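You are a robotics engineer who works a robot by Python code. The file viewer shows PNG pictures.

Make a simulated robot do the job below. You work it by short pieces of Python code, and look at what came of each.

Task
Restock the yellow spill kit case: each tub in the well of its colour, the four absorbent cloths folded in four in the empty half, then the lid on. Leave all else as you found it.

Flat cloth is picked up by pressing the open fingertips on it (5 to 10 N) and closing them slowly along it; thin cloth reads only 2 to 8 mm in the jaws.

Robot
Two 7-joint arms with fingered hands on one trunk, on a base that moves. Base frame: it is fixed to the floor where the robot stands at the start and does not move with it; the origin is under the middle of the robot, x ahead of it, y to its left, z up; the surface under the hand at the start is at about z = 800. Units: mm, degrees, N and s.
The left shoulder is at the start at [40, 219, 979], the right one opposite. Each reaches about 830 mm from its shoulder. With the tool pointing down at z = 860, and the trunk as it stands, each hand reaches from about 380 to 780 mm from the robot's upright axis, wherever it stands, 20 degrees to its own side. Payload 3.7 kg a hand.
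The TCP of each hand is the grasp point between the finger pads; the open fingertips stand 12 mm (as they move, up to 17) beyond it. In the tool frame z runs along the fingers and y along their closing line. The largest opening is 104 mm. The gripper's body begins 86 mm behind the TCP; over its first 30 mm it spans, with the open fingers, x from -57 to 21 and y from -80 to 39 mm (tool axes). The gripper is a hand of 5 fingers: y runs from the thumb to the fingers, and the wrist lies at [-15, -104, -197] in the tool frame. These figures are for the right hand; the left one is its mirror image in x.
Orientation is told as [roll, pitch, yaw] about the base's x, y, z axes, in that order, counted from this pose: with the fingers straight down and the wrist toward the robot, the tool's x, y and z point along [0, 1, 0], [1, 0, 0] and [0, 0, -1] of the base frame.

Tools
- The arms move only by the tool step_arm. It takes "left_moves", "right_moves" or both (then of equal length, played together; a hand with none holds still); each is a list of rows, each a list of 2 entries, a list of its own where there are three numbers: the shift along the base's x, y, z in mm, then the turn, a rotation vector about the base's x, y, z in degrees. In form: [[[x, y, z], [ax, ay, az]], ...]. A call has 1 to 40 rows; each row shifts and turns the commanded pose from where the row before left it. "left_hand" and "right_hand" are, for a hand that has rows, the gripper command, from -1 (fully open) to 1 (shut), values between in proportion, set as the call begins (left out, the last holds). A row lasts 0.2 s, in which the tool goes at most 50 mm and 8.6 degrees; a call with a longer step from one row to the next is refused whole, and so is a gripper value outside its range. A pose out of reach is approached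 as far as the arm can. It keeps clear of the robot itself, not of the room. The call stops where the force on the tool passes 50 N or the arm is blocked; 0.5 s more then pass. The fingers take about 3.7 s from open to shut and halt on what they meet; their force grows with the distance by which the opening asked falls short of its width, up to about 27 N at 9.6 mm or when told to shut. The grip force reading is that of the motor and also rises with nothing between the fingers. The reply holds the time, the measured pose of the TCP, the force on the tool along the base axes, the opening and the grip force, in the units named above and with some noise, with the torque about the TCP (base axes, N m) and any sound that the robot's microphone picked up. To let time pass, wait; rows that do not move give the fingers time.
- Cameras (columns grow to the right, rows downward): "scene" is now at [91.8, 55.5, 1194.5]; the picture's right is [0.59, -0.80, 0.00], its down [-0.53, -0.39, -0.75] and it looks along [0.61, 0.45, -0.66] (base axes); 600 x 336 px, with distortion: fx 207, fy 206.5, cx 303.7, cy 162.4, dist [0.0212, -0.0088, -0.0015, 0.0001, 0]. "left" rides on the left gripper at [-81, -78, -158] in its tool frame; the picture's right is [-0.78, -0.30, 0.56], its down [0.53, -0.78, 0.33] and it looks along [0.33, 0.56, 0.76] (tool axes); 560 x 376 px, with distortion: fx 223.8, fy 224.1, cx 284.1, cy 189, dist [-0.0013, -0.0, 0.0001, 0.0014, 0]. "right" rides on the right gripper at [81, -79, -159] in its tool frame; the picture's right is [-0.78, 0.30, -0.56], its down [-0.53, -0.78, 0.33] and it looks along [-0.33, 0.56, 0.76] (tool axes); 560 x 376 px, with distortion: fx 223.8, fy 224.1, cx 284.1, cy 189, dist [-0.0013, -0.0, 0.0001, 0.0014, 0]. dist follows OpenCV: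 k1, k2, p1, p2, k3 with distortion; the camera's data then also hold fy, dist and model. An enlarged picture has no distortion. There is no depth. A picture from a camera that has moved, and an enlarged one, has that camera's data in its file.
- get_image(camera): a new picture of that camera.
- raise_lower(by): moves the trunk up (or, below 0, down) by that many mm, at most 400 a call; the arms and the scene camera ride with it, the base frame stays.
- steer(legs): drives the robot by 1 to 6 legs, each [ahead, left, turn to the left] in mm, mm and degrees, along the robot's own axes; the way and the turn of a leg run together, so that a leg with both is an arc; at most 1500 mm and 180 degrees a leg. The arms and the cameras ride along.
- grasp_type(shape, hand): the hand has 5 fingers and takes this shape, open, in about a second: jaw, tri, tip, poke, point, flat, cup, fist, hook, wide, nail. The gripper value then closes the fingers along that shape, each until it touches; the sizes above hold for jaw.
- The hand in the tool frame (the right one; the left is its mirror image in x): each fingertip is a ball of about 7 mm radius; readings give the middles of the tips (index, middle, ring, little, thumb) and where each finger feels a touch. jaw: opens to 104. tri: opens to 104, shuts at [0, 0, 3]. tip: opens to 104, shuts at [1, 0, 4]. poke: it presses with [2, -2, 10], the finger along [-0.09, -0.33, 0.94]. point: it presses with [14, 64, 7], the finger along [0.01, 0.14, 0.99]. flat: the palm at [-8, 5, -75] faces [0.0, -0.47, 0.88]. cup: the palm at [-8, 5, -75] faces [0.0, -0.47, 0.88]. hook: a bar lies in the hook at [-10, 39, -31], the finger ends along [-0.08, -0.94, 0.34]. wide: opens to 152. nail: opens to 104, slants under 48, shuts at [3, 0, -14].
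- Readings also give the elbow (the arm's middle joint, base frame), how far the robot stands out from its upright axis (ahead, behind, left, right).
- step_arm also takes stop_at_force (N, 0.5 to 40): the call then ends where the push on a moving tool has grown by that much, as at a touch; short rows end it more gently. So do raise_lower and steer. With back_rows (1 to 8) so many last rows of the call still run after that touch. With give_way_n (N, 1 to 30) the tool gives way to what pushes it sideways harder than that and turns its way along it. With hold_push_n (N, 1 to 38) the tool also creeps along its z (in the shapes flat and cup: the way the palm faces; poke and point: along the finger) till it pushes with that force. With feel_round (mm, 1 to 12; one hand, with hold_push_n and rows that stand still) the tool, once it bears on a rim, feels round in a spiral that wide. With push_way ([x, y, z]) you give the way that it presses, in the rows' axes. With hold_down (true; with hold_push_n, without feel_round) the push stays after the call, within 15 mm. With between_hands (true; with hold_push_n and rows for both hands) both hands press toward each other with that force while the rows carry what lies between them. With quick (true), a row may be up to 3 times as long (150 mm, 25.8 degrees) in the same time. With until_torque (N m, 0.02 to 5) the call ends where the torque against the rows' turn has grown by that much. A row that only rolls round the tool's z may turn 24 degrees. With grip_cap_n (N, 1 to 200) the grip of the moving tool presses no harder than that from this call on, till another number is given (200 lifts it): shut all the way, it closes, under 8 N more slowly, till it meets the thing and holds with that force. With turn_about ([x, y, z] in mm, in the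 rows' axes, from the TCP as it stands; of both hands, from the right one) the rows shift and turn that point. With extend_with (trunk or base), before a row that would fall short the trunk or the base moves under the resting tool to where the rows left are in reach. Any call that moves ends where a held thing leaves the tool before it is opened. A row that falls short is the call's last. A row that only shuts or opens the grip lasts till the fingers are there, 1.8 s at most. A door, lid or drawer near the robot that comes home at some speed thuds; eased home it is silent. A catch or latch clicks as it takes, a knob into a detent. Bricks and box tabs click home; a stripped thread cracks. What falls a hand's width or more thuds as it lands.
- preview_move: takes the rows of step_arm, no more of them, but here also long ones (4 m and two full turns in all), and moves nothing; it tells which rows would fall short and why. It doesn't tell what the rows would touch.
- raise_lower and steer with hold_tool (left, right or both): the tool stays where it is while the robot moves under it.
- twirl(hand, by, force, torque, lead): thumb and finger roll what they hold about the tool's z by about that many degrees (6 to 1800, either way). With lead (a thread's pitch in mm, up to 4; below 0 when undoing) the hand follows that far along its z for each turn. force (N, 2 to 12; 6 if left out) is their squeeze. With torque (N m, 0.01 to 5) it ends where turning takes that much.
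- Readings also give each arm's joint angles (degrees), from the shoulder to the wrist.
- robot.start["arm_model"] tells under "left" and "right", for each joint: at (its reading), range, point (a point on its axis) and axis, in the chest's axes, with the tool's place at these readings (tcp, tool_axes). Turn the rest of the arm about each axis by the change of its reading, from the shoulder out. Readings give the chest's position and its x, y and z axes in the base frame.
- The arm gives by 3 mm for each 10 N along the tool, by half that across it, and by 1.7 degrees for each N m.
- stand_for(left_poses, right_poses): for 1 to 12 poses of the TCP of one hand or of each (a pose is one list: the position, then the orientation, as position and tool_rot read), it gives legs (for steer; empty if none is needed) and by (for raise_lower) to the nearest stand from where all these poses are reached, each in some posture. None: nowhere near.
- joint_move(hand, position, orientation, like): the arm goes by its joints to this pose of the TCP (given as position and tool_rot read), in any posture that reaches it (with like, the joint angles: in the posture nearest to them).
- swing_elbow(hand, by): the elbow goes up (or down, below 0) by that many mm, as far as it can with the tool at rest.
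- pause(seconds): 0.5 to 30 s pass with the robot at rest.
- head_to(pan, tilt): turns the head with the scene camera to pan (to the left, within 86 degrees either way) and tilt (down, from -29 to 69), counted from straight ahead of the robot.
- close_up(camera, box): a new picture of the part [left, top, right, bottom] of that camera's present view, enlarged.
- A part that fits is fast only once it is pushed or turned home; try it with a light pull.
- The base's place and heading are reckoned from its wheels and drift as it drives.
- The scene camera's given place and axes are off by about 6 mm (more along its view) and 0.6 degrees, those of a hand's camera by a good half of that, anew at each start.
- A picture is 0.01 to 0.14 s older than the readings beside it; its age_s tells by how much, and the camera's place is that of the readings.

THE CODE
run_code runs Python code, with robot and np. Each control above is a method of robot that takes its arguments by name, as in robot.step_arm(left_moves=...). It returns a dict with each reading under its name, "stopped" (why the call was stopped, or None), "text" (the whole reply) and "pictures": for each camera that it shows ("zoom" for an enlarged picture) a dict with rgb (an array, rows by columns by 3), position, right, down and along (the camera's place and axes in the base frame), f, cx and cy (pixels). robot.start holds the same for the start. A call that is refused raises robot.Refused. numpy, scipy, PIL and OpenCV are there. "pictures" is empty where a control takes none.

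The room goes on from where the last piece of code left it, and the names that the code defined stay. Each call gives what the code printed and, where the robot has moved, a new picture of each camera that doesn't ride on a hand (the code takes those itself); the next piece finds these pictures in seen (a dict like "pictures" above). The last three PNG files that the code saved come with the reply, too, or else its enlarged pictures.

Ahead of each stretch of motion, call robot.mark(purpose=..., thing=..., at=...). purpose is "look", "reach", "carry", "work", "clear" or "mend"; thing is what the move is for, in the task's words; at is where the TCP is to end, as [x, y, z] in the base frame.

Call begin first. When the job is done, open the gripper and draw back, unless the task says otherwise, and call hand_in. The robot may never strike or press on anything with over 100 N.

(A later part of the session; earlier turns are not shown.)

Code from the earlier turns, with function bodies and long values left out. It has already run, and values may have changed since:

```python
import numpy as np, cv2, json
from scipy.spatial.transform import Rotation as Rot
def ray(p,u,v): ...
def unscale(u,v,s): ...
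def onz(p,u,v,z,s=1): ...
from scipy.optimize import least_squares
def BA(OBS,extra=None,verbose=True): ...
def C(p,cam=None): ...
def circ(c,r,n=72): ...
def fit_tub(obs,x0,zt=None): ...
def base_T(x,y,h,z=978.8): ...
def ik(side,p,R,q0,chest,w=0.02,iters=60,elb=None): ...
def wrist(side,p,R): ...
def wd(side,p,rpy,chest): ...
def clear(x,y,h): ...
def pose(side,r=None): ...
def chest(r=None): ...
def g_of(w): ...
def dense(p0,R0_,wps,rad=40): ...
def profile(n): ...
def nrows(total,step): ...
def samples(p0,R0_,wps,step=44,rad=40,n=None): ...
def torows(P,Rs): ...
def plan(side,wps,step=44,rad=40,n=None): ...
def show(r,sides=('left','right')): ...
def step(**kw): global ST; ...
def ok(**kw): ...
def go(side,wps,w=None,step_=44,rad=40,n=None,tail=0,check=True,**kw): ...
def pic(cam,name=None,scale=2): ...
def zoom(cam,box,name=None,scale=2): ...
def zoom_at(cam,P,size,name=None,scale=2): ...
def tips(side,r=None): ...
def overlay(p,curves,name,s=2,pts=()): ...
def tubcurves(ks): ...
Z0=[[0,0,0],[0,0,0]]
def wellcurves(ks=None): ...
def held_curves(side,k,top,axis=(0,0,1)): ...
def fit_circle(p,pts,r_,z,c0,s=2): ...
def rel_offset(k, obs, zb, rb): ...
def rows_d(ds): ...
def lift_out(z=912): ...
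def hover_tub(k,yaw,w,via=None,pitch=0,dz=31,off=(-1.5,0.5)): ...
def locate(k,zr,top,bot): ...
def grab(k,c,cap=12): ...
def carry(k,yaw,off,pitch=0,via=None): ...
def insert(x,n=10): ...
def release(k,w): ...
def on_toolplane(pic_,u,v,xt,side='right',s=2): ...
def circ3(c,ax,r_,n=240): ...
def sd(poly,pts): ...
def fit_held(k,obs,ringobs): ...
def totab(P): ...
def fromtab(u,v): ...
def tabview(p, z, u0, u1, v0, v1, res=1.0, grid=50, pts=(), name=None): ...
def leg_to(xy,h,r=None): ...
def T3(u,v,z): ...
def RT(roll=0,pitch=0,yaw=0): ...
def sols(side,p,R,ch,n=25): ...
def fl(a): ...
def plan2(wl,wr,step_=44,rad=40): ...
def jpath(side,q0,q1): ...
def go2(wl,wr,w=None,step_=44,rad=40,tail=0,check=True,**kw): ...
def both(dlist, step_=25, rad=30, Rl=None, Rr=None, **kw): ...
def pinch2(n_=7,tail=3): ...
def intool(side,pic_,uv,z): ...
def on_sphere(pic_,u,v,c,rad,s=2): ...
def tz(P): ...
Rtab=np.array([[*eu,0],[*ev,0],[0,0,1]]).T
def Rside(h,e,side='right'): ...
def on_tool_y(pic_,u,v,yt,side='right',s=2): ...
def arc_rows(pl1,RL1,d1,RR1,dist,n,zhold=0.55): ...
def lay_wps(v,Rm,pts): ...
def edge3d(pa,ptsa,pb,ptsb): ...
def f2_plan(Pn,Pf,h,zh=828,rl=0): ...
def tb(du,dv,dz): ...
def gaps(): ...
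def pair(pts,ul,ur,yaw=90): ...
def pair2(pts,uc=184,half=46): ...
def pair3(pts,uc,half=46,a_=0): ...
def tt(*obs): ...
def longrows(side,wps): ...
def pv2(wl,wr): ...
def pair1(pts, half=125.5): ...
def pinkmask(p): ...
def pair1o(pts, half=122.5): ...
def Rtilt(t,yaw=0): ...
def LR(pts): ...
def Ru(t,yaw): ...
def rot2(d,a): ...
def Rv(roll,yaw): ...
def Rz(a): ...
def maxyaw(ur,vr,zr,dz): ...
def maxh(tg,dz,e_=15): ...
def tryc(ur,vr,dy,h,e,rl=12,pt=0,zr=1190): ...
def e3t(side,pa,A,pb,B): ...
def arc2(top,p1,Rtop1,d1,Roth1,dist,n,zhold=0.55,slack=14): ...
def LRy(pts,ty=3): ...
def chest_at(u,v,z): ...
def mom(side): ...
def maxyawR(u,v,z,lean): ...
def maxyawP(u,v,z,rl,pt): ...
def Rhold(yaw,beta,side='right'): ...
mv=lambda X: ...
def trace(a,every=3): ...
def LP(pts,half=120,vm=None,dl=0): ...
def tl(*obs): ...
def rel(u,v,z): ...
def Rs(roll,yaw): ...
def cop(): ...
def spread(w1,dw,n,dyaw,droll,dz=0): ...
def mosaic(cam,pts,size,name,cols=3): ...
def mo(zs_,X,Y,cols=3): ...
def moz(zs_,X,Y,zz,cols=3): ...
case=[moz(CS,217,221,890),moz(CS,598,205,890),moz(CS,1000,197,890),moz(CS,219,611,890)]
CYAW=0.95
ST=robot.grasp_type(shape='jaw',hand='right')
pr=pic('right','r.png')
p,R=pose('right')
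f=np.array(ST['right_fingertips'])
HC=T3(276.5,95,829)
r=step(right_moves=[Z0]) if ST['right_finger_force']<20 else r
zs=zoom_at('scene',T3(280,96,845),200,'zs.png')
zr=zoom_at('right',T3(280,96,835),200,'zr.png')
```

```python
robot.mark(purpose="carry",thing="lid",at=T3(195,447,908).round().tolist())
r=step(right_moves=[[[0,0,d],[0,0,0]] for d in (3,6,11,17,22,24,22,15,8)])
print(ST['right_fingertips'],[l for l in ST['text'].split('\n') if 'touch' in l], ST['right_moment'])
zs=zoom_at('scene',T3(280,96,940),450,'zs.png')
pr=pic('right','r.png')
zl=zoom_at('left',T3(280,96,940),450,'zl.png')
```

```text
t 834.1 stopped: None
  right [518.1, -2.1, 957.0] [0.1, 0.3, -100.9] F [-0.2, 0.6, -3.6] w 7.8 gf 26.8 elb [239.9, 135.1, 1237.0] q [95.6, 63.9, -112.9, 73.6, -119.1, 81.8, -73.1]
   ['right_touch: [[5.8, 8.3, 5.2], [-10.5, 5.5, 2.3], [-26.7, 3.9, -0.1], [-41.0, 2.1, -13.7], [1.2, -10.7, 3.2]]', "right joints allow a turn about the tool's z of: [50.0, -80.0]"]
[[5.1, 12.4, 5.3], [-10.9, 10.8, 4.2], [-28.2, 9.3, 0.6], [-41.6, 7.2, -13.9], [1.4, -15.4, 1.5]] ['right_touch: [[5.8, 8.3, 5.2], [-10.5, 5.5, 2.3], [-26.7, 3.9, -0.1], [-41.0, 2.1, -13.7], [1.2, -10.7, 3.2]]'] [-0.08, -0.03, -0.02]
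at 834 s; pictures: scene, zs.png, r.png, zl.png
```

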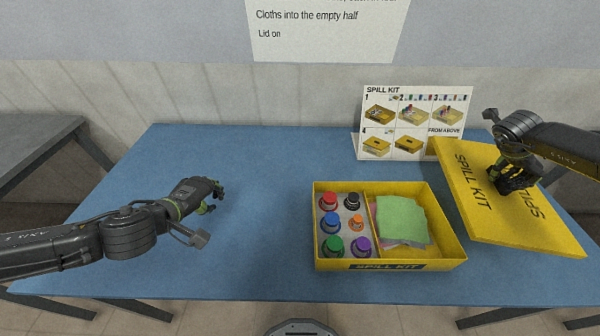

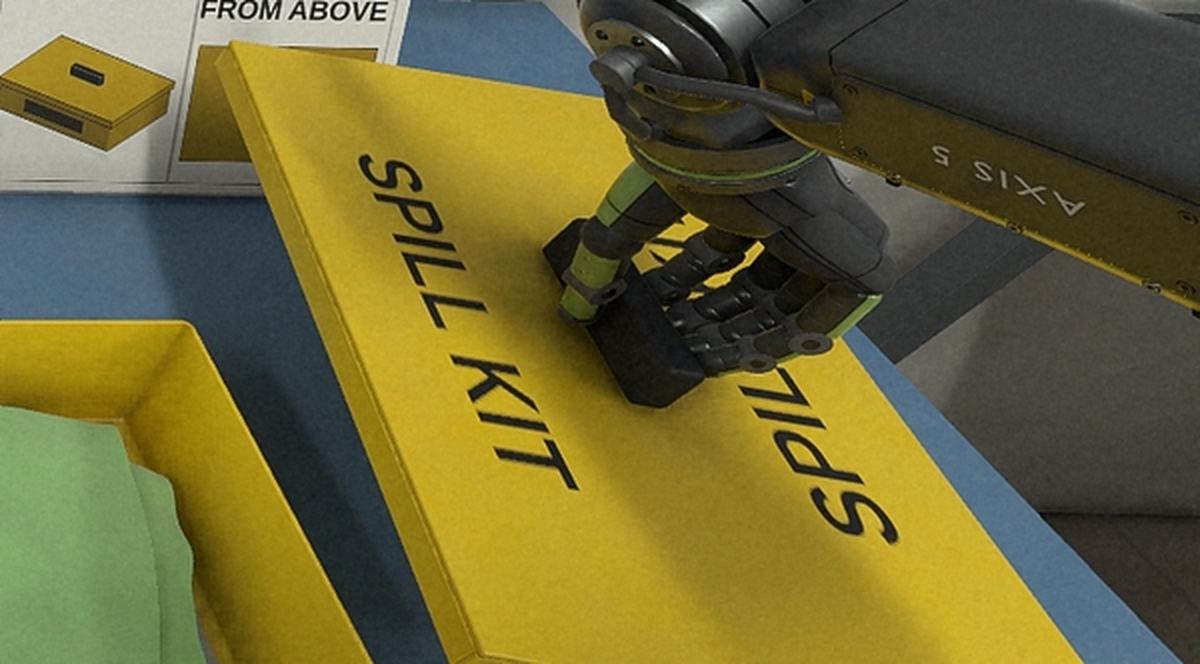

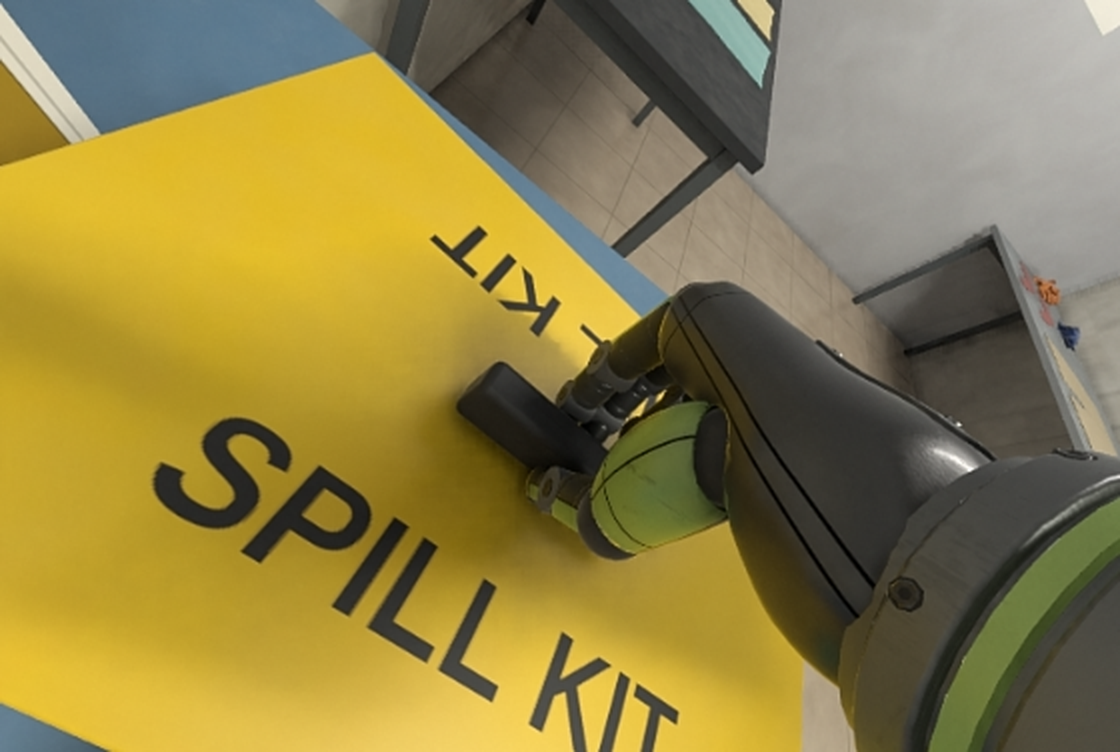

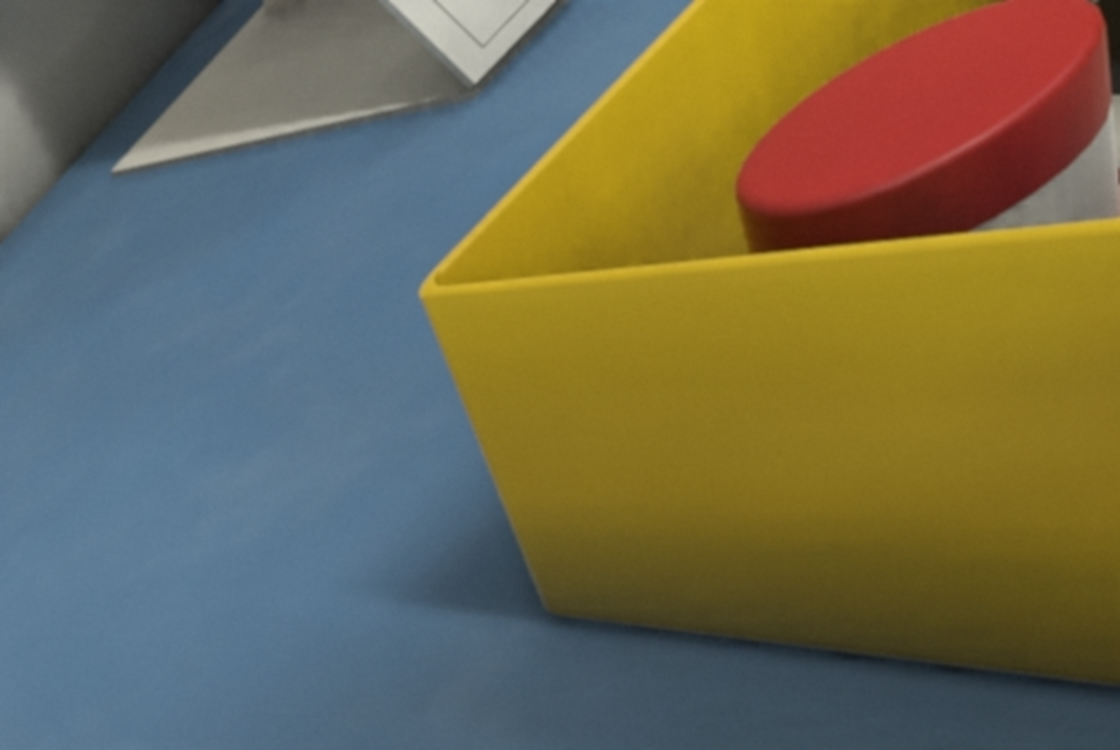

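```python
ps=seen['scene']; ps['cam']='scene'
g=[onz(C(ps),u,v,943,1) for u,v in [(433,138),(470,238),(588,255)]]
LS=mosaic('scene',g,100,'m1.png')
LRr=mosaic('right',[onz(C(pr),375,52,935,2)],60,'m2.png')
print([tz(x).round() for x in g])
```

```text
[array([490., 193., 943.]), array([106., 264., 943.]), array([ 67.,  10., 943.])]
at 834 s; pictures: m1.png, m2.png
```

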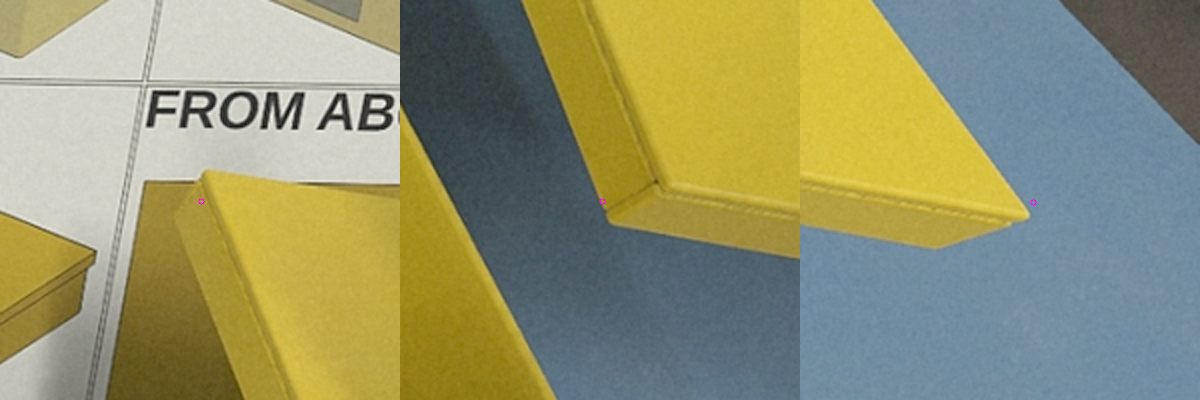

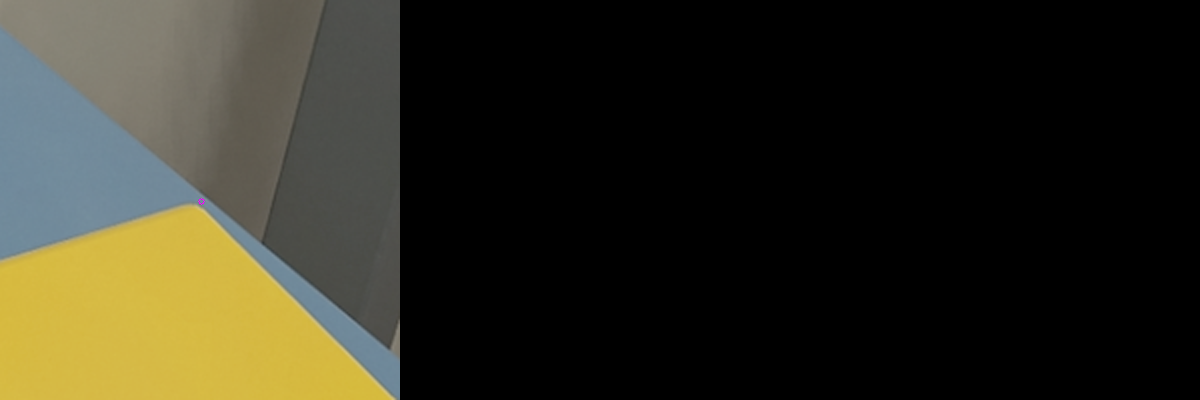

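```python
LA,LB,LH=195.,130.5,16.
def fitlid(pts,edges,c0,R0,prior=0.0):
    def res(x):
        c=c0+x[:3]; R_=Rot.from_rotvec(x[3:]/200).as_matrix()@R0; o=[]
        for (pc,u,v),L in pts:
            og,w=ray(C(pc),*unscale(u,v,2)); w=w/np.linalg.norm(w); d=c+R_@np.array(L,float)-og; o+=list(d-(d@w)*w)
        for (pc,u,v),La,Lb in edges:
            og,w=ray(C(pc),*unscale(u,v,2)); a=c+R_@np.array(La,float); b=c+R_@np.array(Lb,float); n=np.cross(w,b-a); n/=np.linalg.norm(n); o.append((a-og)@n)
        return np.array(o+list(prior*x))
    s=least_squares(res,np.zeros(6)); c=c0+s.x[:3]; R_=Rot.from_rotvec(s.x[3:]/200).as_matrix()@R0
    print('centre',tz(c).round(1),'euler(table) xyz',Rot.from_matrix(Rtab.T@R_).as_euler('xyz',degrees=True).round(2),'res',s.fun[:-6].round(1))
    return c,R_
BL,BR,FL,FR=(LA,LB,0),(LA,-LB,0),(-LA,LB,0),(-LA,-LB,0)
dn=lambda k:(k[0]*(1-0.7/LA),k[1]*(1-0.7/LB),-LH)
sp=[(mo(LS,205,169),BL),(mo(LS,173,217),dn(BL)),(mo(LS,662,184),FL),(mo(LS,606,222),dn(FL)),(mo(LS,1033,214),FR),(mo(LS,938,248),dn(FR))]
rp=[(mo(LRr,198,202),BR)]
re_=[((pr,0,703),BL,FL),((pr,108,752),BL,FL),((pr,803,665),FL,FR),((pr,803,750),FL,FR),((pr,0,166),BL,BR),((pr,640,296),BR,FR)]
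c0=T3(280,95,943)
print('scene'); fitlid(sp,[],c0,Rtab)
print('right'); fitlid(rp,re_,c0,Rtab)
print('both'); cL,RL=fitlid(sp+rp,re_,c0,Rtab)
p,R=pose('right'); print('in tool',(R.T@(cL-p)).round(1), tz(p).round(1))
```

```text
scene
centre [280.5  95.6 940.7] euler(table) xyz [ 3.8 -0.7 -8.6] res [-0.1  1.  -1.3  0.3 -0.9  1.2 -0.4  0.6 -0.7  0.6 -0.8  0.9 -0.9  0.7 -1.1  0.6 -0.7  1. ]
right
centre [283.1  94.7 942.9] euler(table) xyz [ 1.   1.  -8.9] res [ 1.6 -1.4  2.3 -0.9 -0.7  2.4 -0.4  1.   3.8]
both
centre [279.6  95.8 943.1] euler(table) xyz [ 3.  -0.6 -8.9] res [-0.6  0.3 -1.  -0.4 -1.7  1.6 -0.1  0.8 -0.8  0.8 -0.7  0.9 -1.9 -1.   1.2 -0.5 -2.5  3.3 -1.  -1.5  1.9  1.2  1.2 -0.1 -1.8 -0.1  7.7]
in tool [ 2.4 -0.7 13.9] [277.2  95.  957. ]
at 834 s; pictures: none, as the robot has not moved
```

```python
cL,RL=fitlid(sp+rp,re_[:-1],c0,Rtab)
p,R=pose('right'); c_t=R.T@(cL-p); R_t=R.T@RL
def tool_for(c,Rl): 
    Rr=Rl@R_t.T; return (np.array(c)-Rr@c_t,Rr)
def RLy(y): return Rtab@Rot.from_euler('z',y,degrees=True).as_matrix()
wps=[tool_for(T3(262,165,950),RLy(12)),tool_for(T3(215,370,946),RLy(72)),tool_for(T3(195.6,447.2,924),RLy(90+CYAW))]
pv2(None,wps)
r=go('right',wps,step_=32,rad=40,tail=2)
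print(ST['right_fingertips'],ST['right_mean force'],ST['right_moment'])
zs=zoom_at('scene',T3(195,447,900),380,'zs.png')
pr=pic('right','r.png')
pl=pic('left','l.png')
```

```text
centre [279.8  96.  941.9] euler(table) xyz [ 3.7 -0.5 -8.8] res [-0.4  0.6 -1.1 -0.1 -1.3  1.4  0.   0.3 -0.3  1.  -1.1  1.3 -1.7  0.1 -0.4 -0.2 -1.3  1.7 -0.8  0.2 -0.5  1.5  1.5 -0.9 -2.1  0.6]
every row is in reach
right fingertips at the last pose, as now bent (base frame): [[516.0, 361.0, 935.0], [515.0, 346.0, 936.0], [512.0, 329.0, 940.0], [509.0, 315.0, 953.0], [489.0, 358.0, 936.0]]
t 839.4 stopped: None
  right [504.3, 356.6, 939.0] [-0.3, -3.2, -1.3] F [0.1, 0.4, -3.3] w 8.4 gf 27.1 elb [218.0, 128.2, 1233.0] q [95.4, 67.7, -119.6, 132.2, -147.7, 54.8, -102.3]
   ['right_touch: [[4.1, 8.6, 3.8], [-10.6, 6.6, 2.3], [-26.1, 3.7, 0.3], [-42.1, 2.1, -12.7], [-1.9, -11.1, 3.8]]', "right joints allow a turn about the tool's z of: [310.0, -30.0]"]
[[3.0, 11.9, 5.6], [-10.9, 10.8, 4.2], [-28.2, 9.3, 0.6], [-41.6, 7.2, -13.9], [0.4, -15.3, 2.2]] [-0.17, 0.36, -3.39] [-0.02, 0.02, 0.02]
at 839 s; pictures: scene, zs.png, r.png, l.png
```

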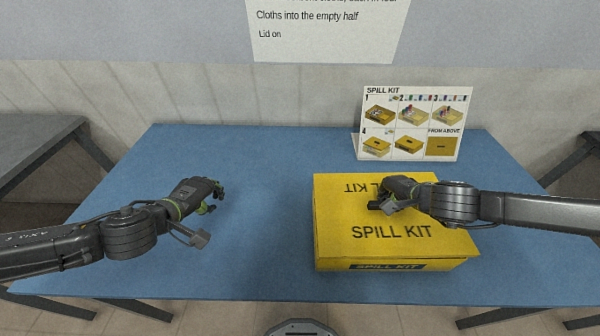

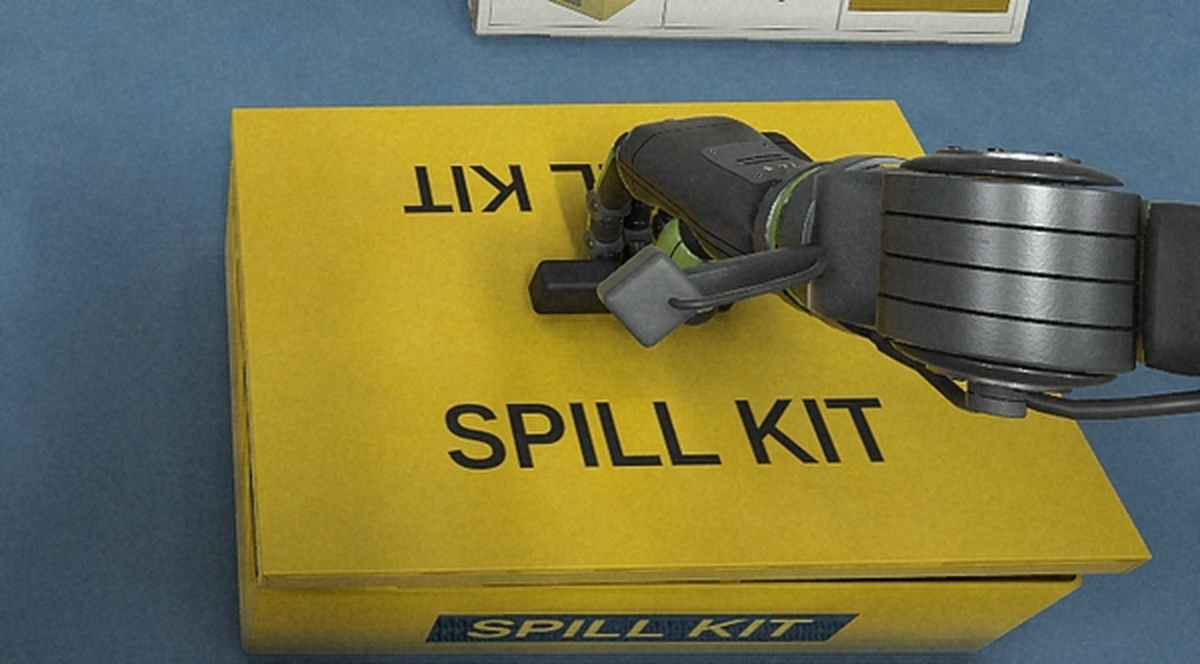

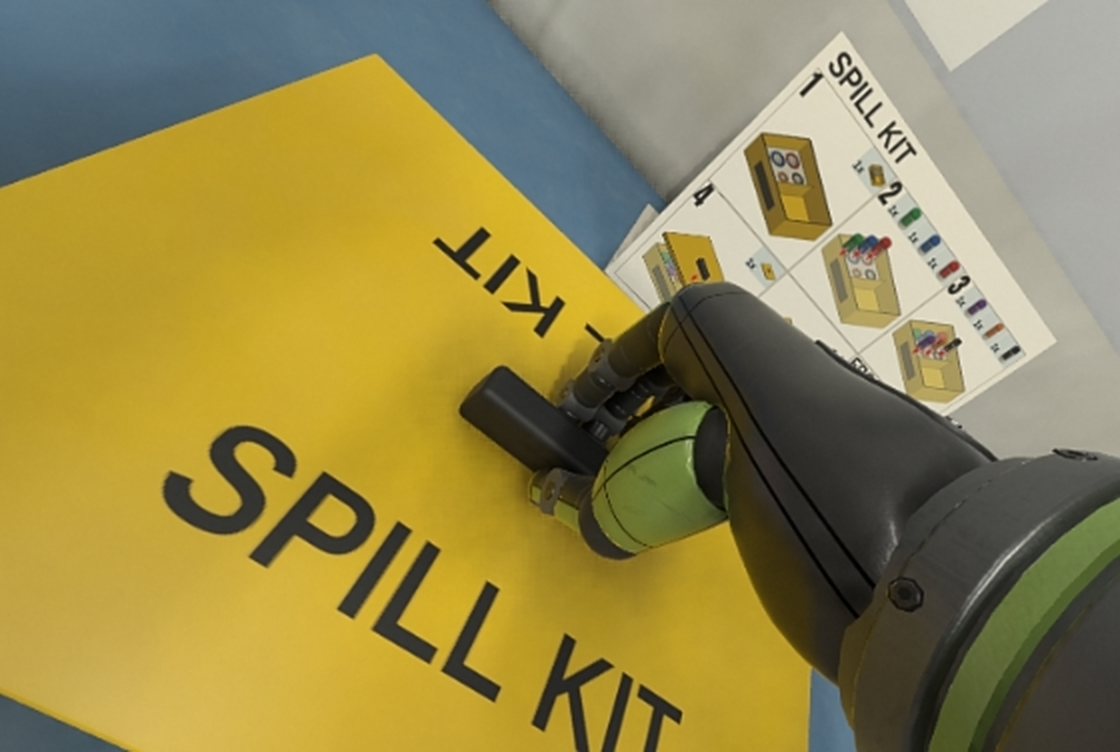

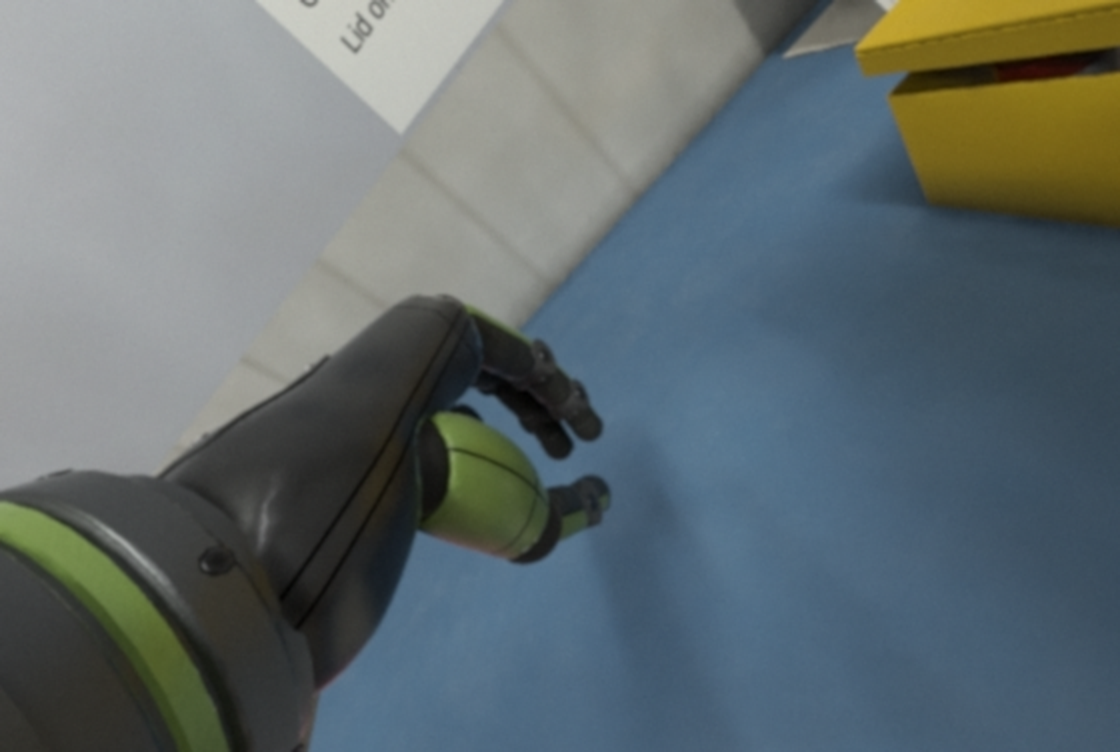

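```python
p,R=pose('right'); cL=p+R@c_t; RL=R@R_t
W=lambda k:cL+RL@np.array(k,float)
LS=mosaic('scene',[W(BR),W(FR),W(BL)+[0,0,-15],W(FL)+[0,0,-8]],100,'m1.png',cols=2)
zl=zoom_at('left',W(BR)+tb(-50,0,-30),110,'zl.png')
```

```text
at 839 s; pictures: m1.png, zl.png
```

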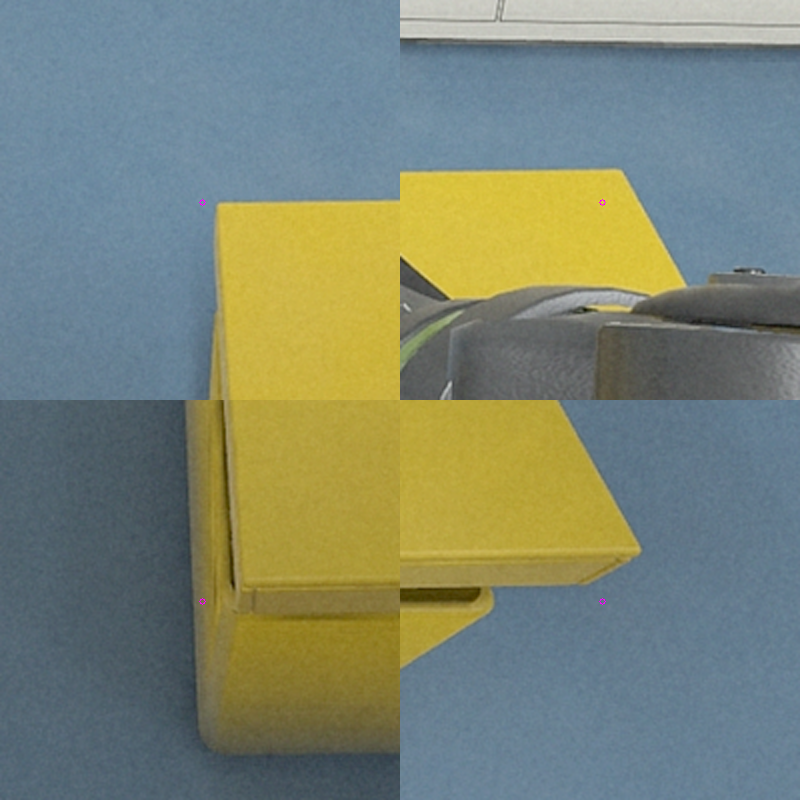

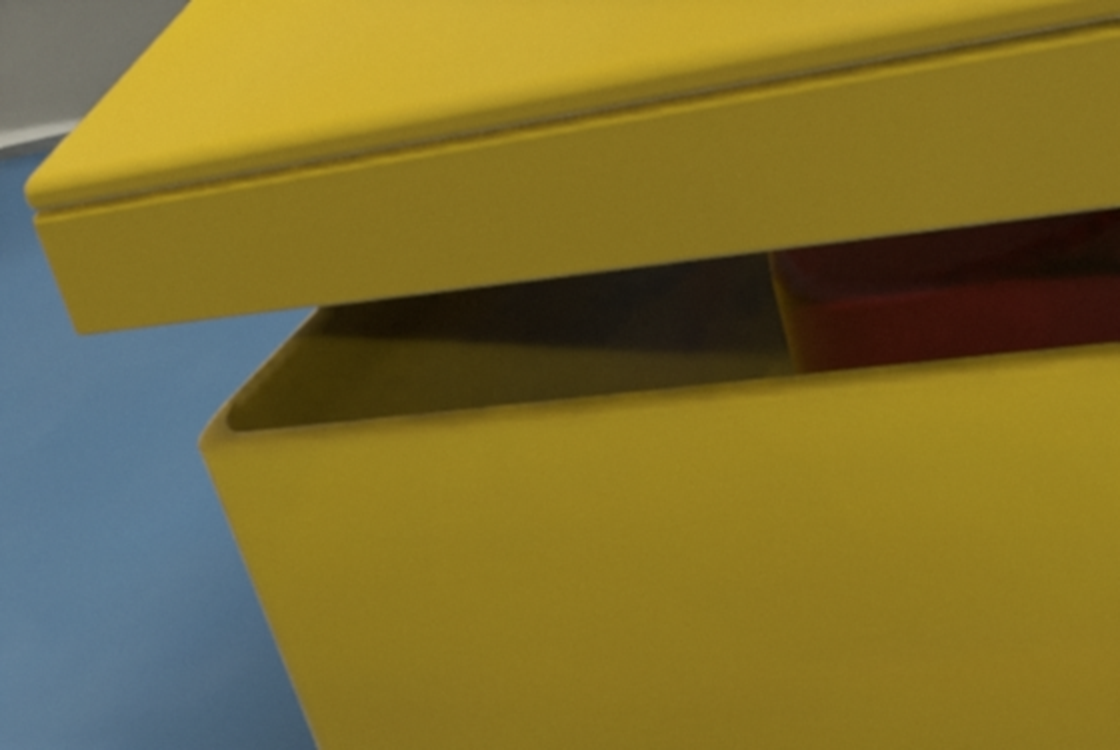

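```python
sp=[(mo(LS,218,202,2),BR),(mo(LS,622,169,2),FR),(mo(LS,240,580,2),BL),(mo(LS,236,614,2),dn(BL)),(mo(LS,643,551,2),FL),(mo(LS,594,584,2),dn(FL))]
print('case NR now',tz(moz(LS,499,611,890,2)).round(1))
print('scene only'); c1,R1=fitlid(sp,[],cL,RL)
# left camera, shifted so that the case's corner fits
og,w=ray(C(zl),*unscale(193,446,2)); w/=np.linalg.norm(w); d=case[1]-og; sh=d-(d@w)*w; print('left cam shift',sh.round(1),'cam at',tz(og).round())
zl2=dict(zl); zl2['position']=np.array(zl['position'])+sh
og,w=ray(C(zl2),*unscale(1120,358,2)); t=((case[1]-og)@tb(0,1,0)-3)/(w@tb(0,1,0)); print('rim point by left cam',tz(og+t*w).round(1))
lp=[((zl2,20,181),BR),((zl2,76,334),dn(BR))]
le=[((zl2,770,252),dn(BR),dn(BL)),((zl2,1120,206),dn(BR),dn(BL))]
print('both'); c2,R2=fitlid(sp+lp,le,cL,RL)
for c_,R_ in ((c1,R1),(c2,R2)):
    print([tz(c_+R_@np.array(dn(k))).round(1).tolist() for k in (BL,BR,FR,FL)])
print([tz(k).round(1).tolist() for k in case])
```

```text
case NR now [ 74.5 254.3 890. ]
scene only
centre [199.4 441.6 923.4] euler(table) xyz [-1.4  0.7 91.5] res [-0.1  0.3 -0.1  0.3  0.2  0.  -0.7  0.4 -0.3  1.1 -0.7  0.5 -1.2  0.1 -0.3  0.6 -0.2  0.3]
left cam shift [-3.8 -3.5  0.1] cam at [  47.  852. 1075.]
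rim point by left cam [227.3 635.9 888.6]
both
centre [199.7 441.7 922.9] euler(table) xyz [-1.7  0.9 91.4] res [ 0.   0.3 -0.   0.5 -0.1  0.5 -0.7  0.6 -0.3  1.2 -0.5  0.5 -1.   0.4 -0.6  0.8  0.2  0.  -0.1  1.3 -2.4 -0.4 -0.8  0.6 -1.3 -1. ]
[[65.1, 632.3, 901.6], [324.5, 639.0, 908.1], [334.5, 250.6, 913.1], [75.1, 243.8, 906.6]]
[[65.7, 632.4, 900.0], [325.1, 638.9, 907.8], [334.7, 250.5, 913.8], [75.3, 243.9, 906.1]]
[[68.1, 634.7, 890.0], [317.1, 638.9, 890.0], [323.3, 259.1, 890.0], [74.1, 256.3, 890.0]]
at 839 s; pictures: none, as the robot has not moved
```

```python
cL=(c1+c2)/2; RL=Rot.from_matrix(np.array([R1,R2])).mean().as_matrix()
p,R=pose('right'); c_t=R.T@(cL-p); R_t=R.T@RL
CT=np.array([195.7,446.9])
r=go('right',[tool_for(T3(*CT,912),RLy(90+CYAW))],n=5,tail=2)
print(ST['right_fingertips'],ST['right_mean force'],ST['right_moment'])
p,R=pose('right'); cL=p+R@c_t; RL=R@R_t; print(tz(cL).round(1),Rot.from_matrix(Rtab.T@RL).as_euler('xyz',degrees=True).round(2))
LS=mosaic('scene',[W(BR),W(FR),W(BL)+[0,0,-15],W(FL)+[0,0,-8]],100,'m1.png',cols=2)
zl=zoom_at('left',W(BR)+tb(-50,0,-30),110,'zl.png')
```

```text
t 841.2 stopped: None
  right [501.7, 361.9, 927.5] [0.3, -2.0, -1.8] F [-0.2, 0.5, -3.2] w 7.8 gf 27.5 elb [225.9, 130.0, 1230.0] q [93.6, 66.4, -119.6, 131.6, -148.4, 55.0, -100.5]
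   ['right_touch: [[5.6, 7.6, 3.9], [-10.5, 6.3, 4.2], [-27.0, 3.9, -0.3], [-41.5, 3.1, -12.5], [-0.9, -11.0, 2.5]]', "right joints allow a turn about the tool's z of: [310.0, -30.0]"]
[[5.8, 11.9, 4.2], [-10.9, 10.8, 4.2], [-28.2, 9.3, 0.6], [-42.7, 7.5, -11.7], [-0.6, -14.9, 2.1]] [-0.11, 0.43, -3.1] [-0.05, 0.0, -0.05]
[195.6 446.4 911.6] [-0.3  0.4 91. ]
at 841 s; pictures: scene, m1.png, zl.png
```

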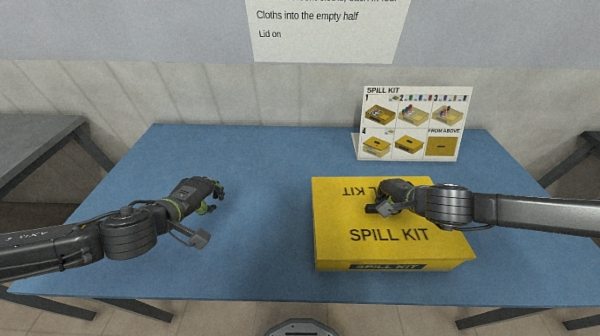

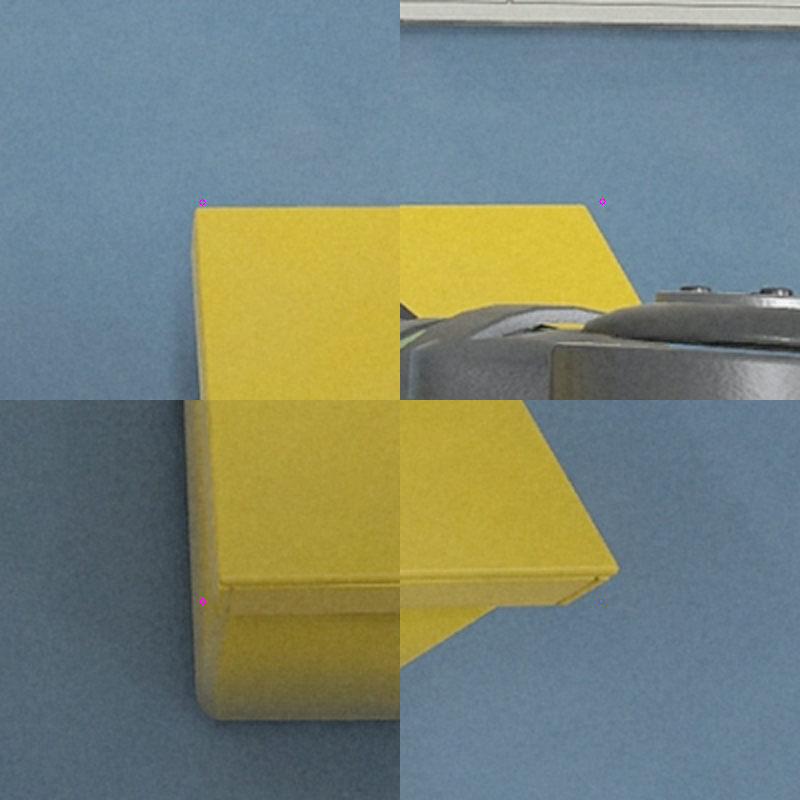

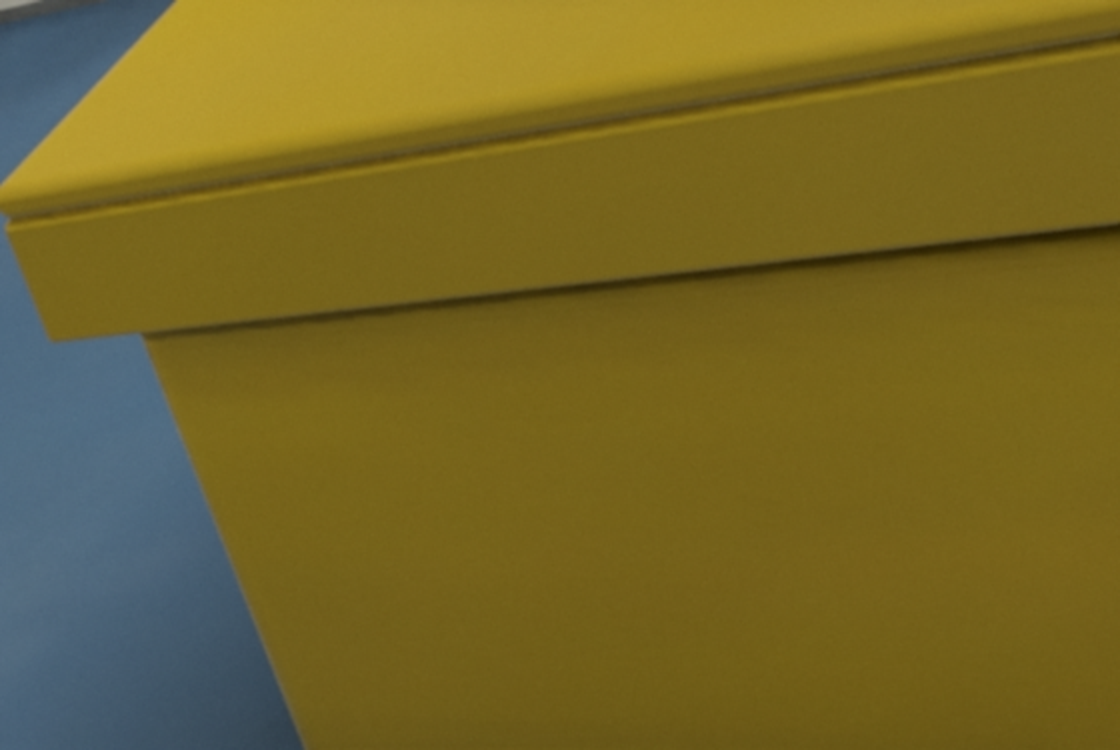

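```python
sp=[(mo(LS,196,207,2),BR),(mo(LS,585,204,2),FR),(mo(LS,218,580,2),BL),(mo(LS,218,614,2),dn(BL)),(mo(LS,621,571,2),FL),(mo(LS,571,604,2),dn(FL))]
print('scene only'); c1,R1=fitlid(sp,[],cL,RL)
zl2=dict(zl); zl2['position']=np.array(zl['position'])+sh
lp=[((zl2,-8,188),BR),((zl2,49,342),dn(BR))]
le=[((zl2,600,283),dn(BR),dn(BL)),((zl2,1120,222),dn(BR),dn(BL))]
print('both'); c2,R2=fitlid(sp+lp,le,cL,RL)
for c_,R_ in ((c1,R1),(c2,R2)):
    print([tz(c_+R_@np.array(dn(k))).round(1).tolist() for k in (BL,BR,FR,FL)])
print([tz(k).round(1).tolist() for k in case])
```

```text
scene only
centre [195.3 446.2 911.6] euler(table) xyz [ 0.3 -0.5 91.9] res [-0.1 -0.  -0.1  0.2  0.2 -0.  -0.8 -0.  -0.2  1.  -0.   0.3 -0.9  0.2 -0.3  0.5 -0.3  0.4]
both
centre [195.8 446.4 911. ] euler(table) xyz [ 0.1 -0.3 91.8] res [-0.   0.  -0.   0.6 -0.   0.4 -0.7  0.4 -0.3  1.2  0.3  0.3 -0.6  0.5 -0.6  0.8  0.1  0.1 -0.4  1.2 -2.4 -0.6 -1.   0.7 -1.3 -1. ]
[[59.1, 636.2, 898.3], [318.5, 644.9, 896.7], [331.4, 256.5, 893.0], [72.0, 247.9, 894.6]]
[[59.8, 636.5, 896.4], [319.2, 644.8, 895.9], [331.7, 256.4, 893.6], [72.3, 248.1, 894.1]]
[[68.1, 634.7, 890.0], [317.1, 638.9, 890.0], [323.3, 259.1, 890.0], [74.1, 256.3, 890.0]]
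at 841 s; pictures: none, as the robot has not moved
```

```python
r=step(right_moves=[[tb(0,0.35,-0.5).tolist(),[0,0,-0.43]]]*2+[Z0])
print(ST['right_fingertips'],ST['right_moment'])
p,R=pose('right'); cL=(c1+c2)/2+[0,0,-1]; RL=RLy(91)
LS=mosaic('scene',[W(BR),W(FR),W(BL)+[0,0,-15],W(FL)+[0,0,-8]],100,'m1.png',cols=2)
zl=zoom_at('left',W(BR)+tb(-40,0,-30),110,'zl.png')
```

```text
t 842.0 stopped: None
  right [501.7, 362.5, 926.6] [0.2, -1.9, -2.6] F [-0.4, 0.6, -3.2] w 7.8 gf 26.5 elb [227.9, 130.7, 1229.0] q [93.2, 65.9, -119.4, 131.6, -148.7, 55.8, -99.5]
   ['right_touch: [[6.5, 8.1, 4.5], [-11.2, 5.9, 4.0], [-26.7, 3.7, 0.4], [-42.6, 2.5, -13.3], [-0.3, -10.6, 2.7]]', "right joints allow a turn about the tool's z of: [310.0, -30.0]"]
[[5.8, 11.9, 4.2], [-10.9, 10.8, 4.2], [-28.2, 9.3, 0.6], [-42.4, 6.2, -12.0], [-0.6, -14.9, 2.1]] [-0.07, -0.03, -0.06]
at 842 s; pictures: scene, m1.png, zl.png
```

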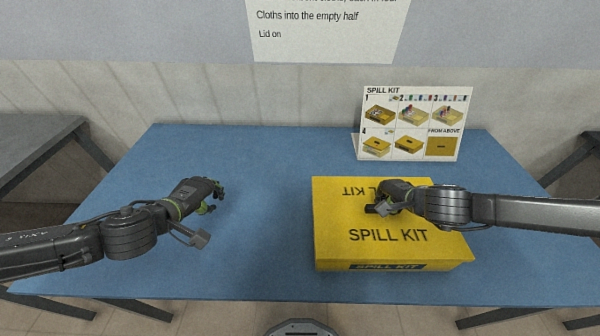

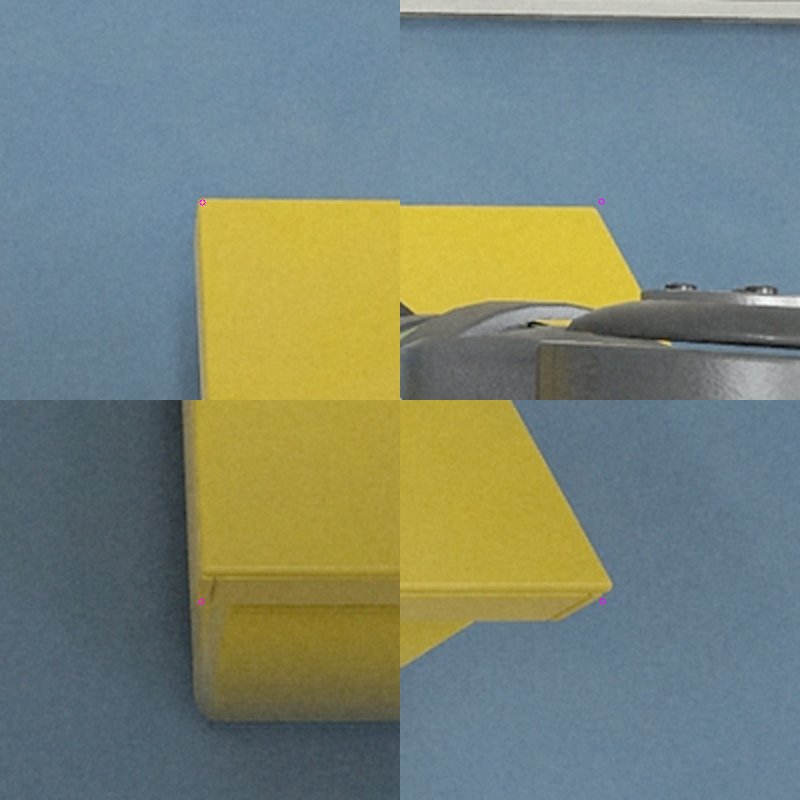

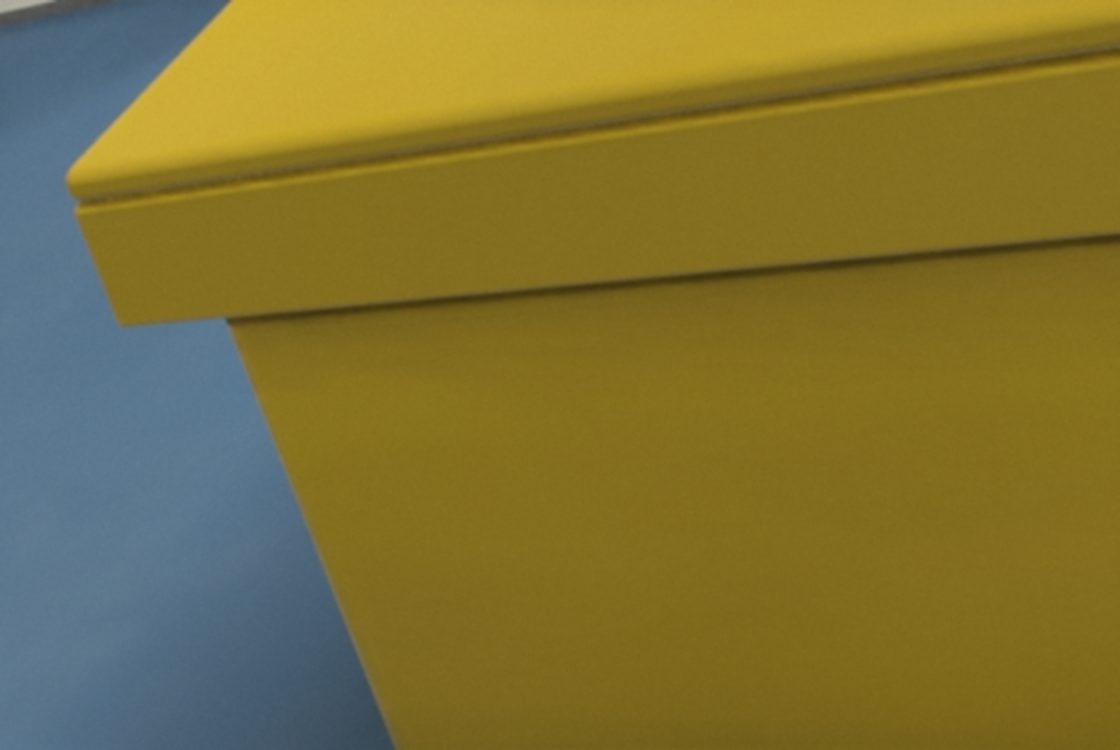

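```python
z0=pose('right')[0][2]
r=step(right_moves=[[[0,0,-2.5],[0,0,0]]]*9,stop_at_force=6)
print('went down',z0-pose('right')[0][2],ST['right_fingertips'],ST['right_moment'])
cL=T3(*CT,894); RL=RLy(90+CYAW)
LS=mosaic('scene',[W(BR),W(FR),W(BL)+[0,0,-15],W(FL)+[0,0,-8]],100,'m1.png',cols=2)
zl=zoom_at('left',W(BR)+tb(-40,0,-20),110,'zl.png')
```

```text
t 844.5 stopped: stopped in row 9 (right hand): the force on the tool changed by as much as was asked; the commanded pose now lies on the row's line, as far along as the tool got
  right [502.7, 363.1, 909.0] [0.2, -1.9, -2.6] F [0.2, 0.1, -2.0] w 7.8 gf 27.0 elb [234.0, 133.1, 1221.1] q [90.0, 64.7, -119.5, 129.9, -152.2, 54.9, -97.5]
   ['right_touch: [[6.9, 7.5, 5.0], [-11.0, 6.1, 2.7], [-27.3, 3.8, 0.6], [-40.4, 3.3, -13.4], [0.2, -10.4, 2.8]]', "right joints allow a turn about the tool's z of: [310.0, -40.0]", "stopped in row 9 (right hand): the force on the tool changed by as much as was asked; the commanded pose now lies on the row's line, as far along as the tool got"]
went down 17.600000000000023 [[5.8, 11.9, 4.2], [-10.9, 10.8, 4.2], [-28.2, 9.3, 0.6], [-42.3, 6.7, -12.8], [-0.6, -14.9, 2.1]] [-0.04, 0.0, -0.02]
at 845 s; pictures: scene, m1.png, zl.png
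```

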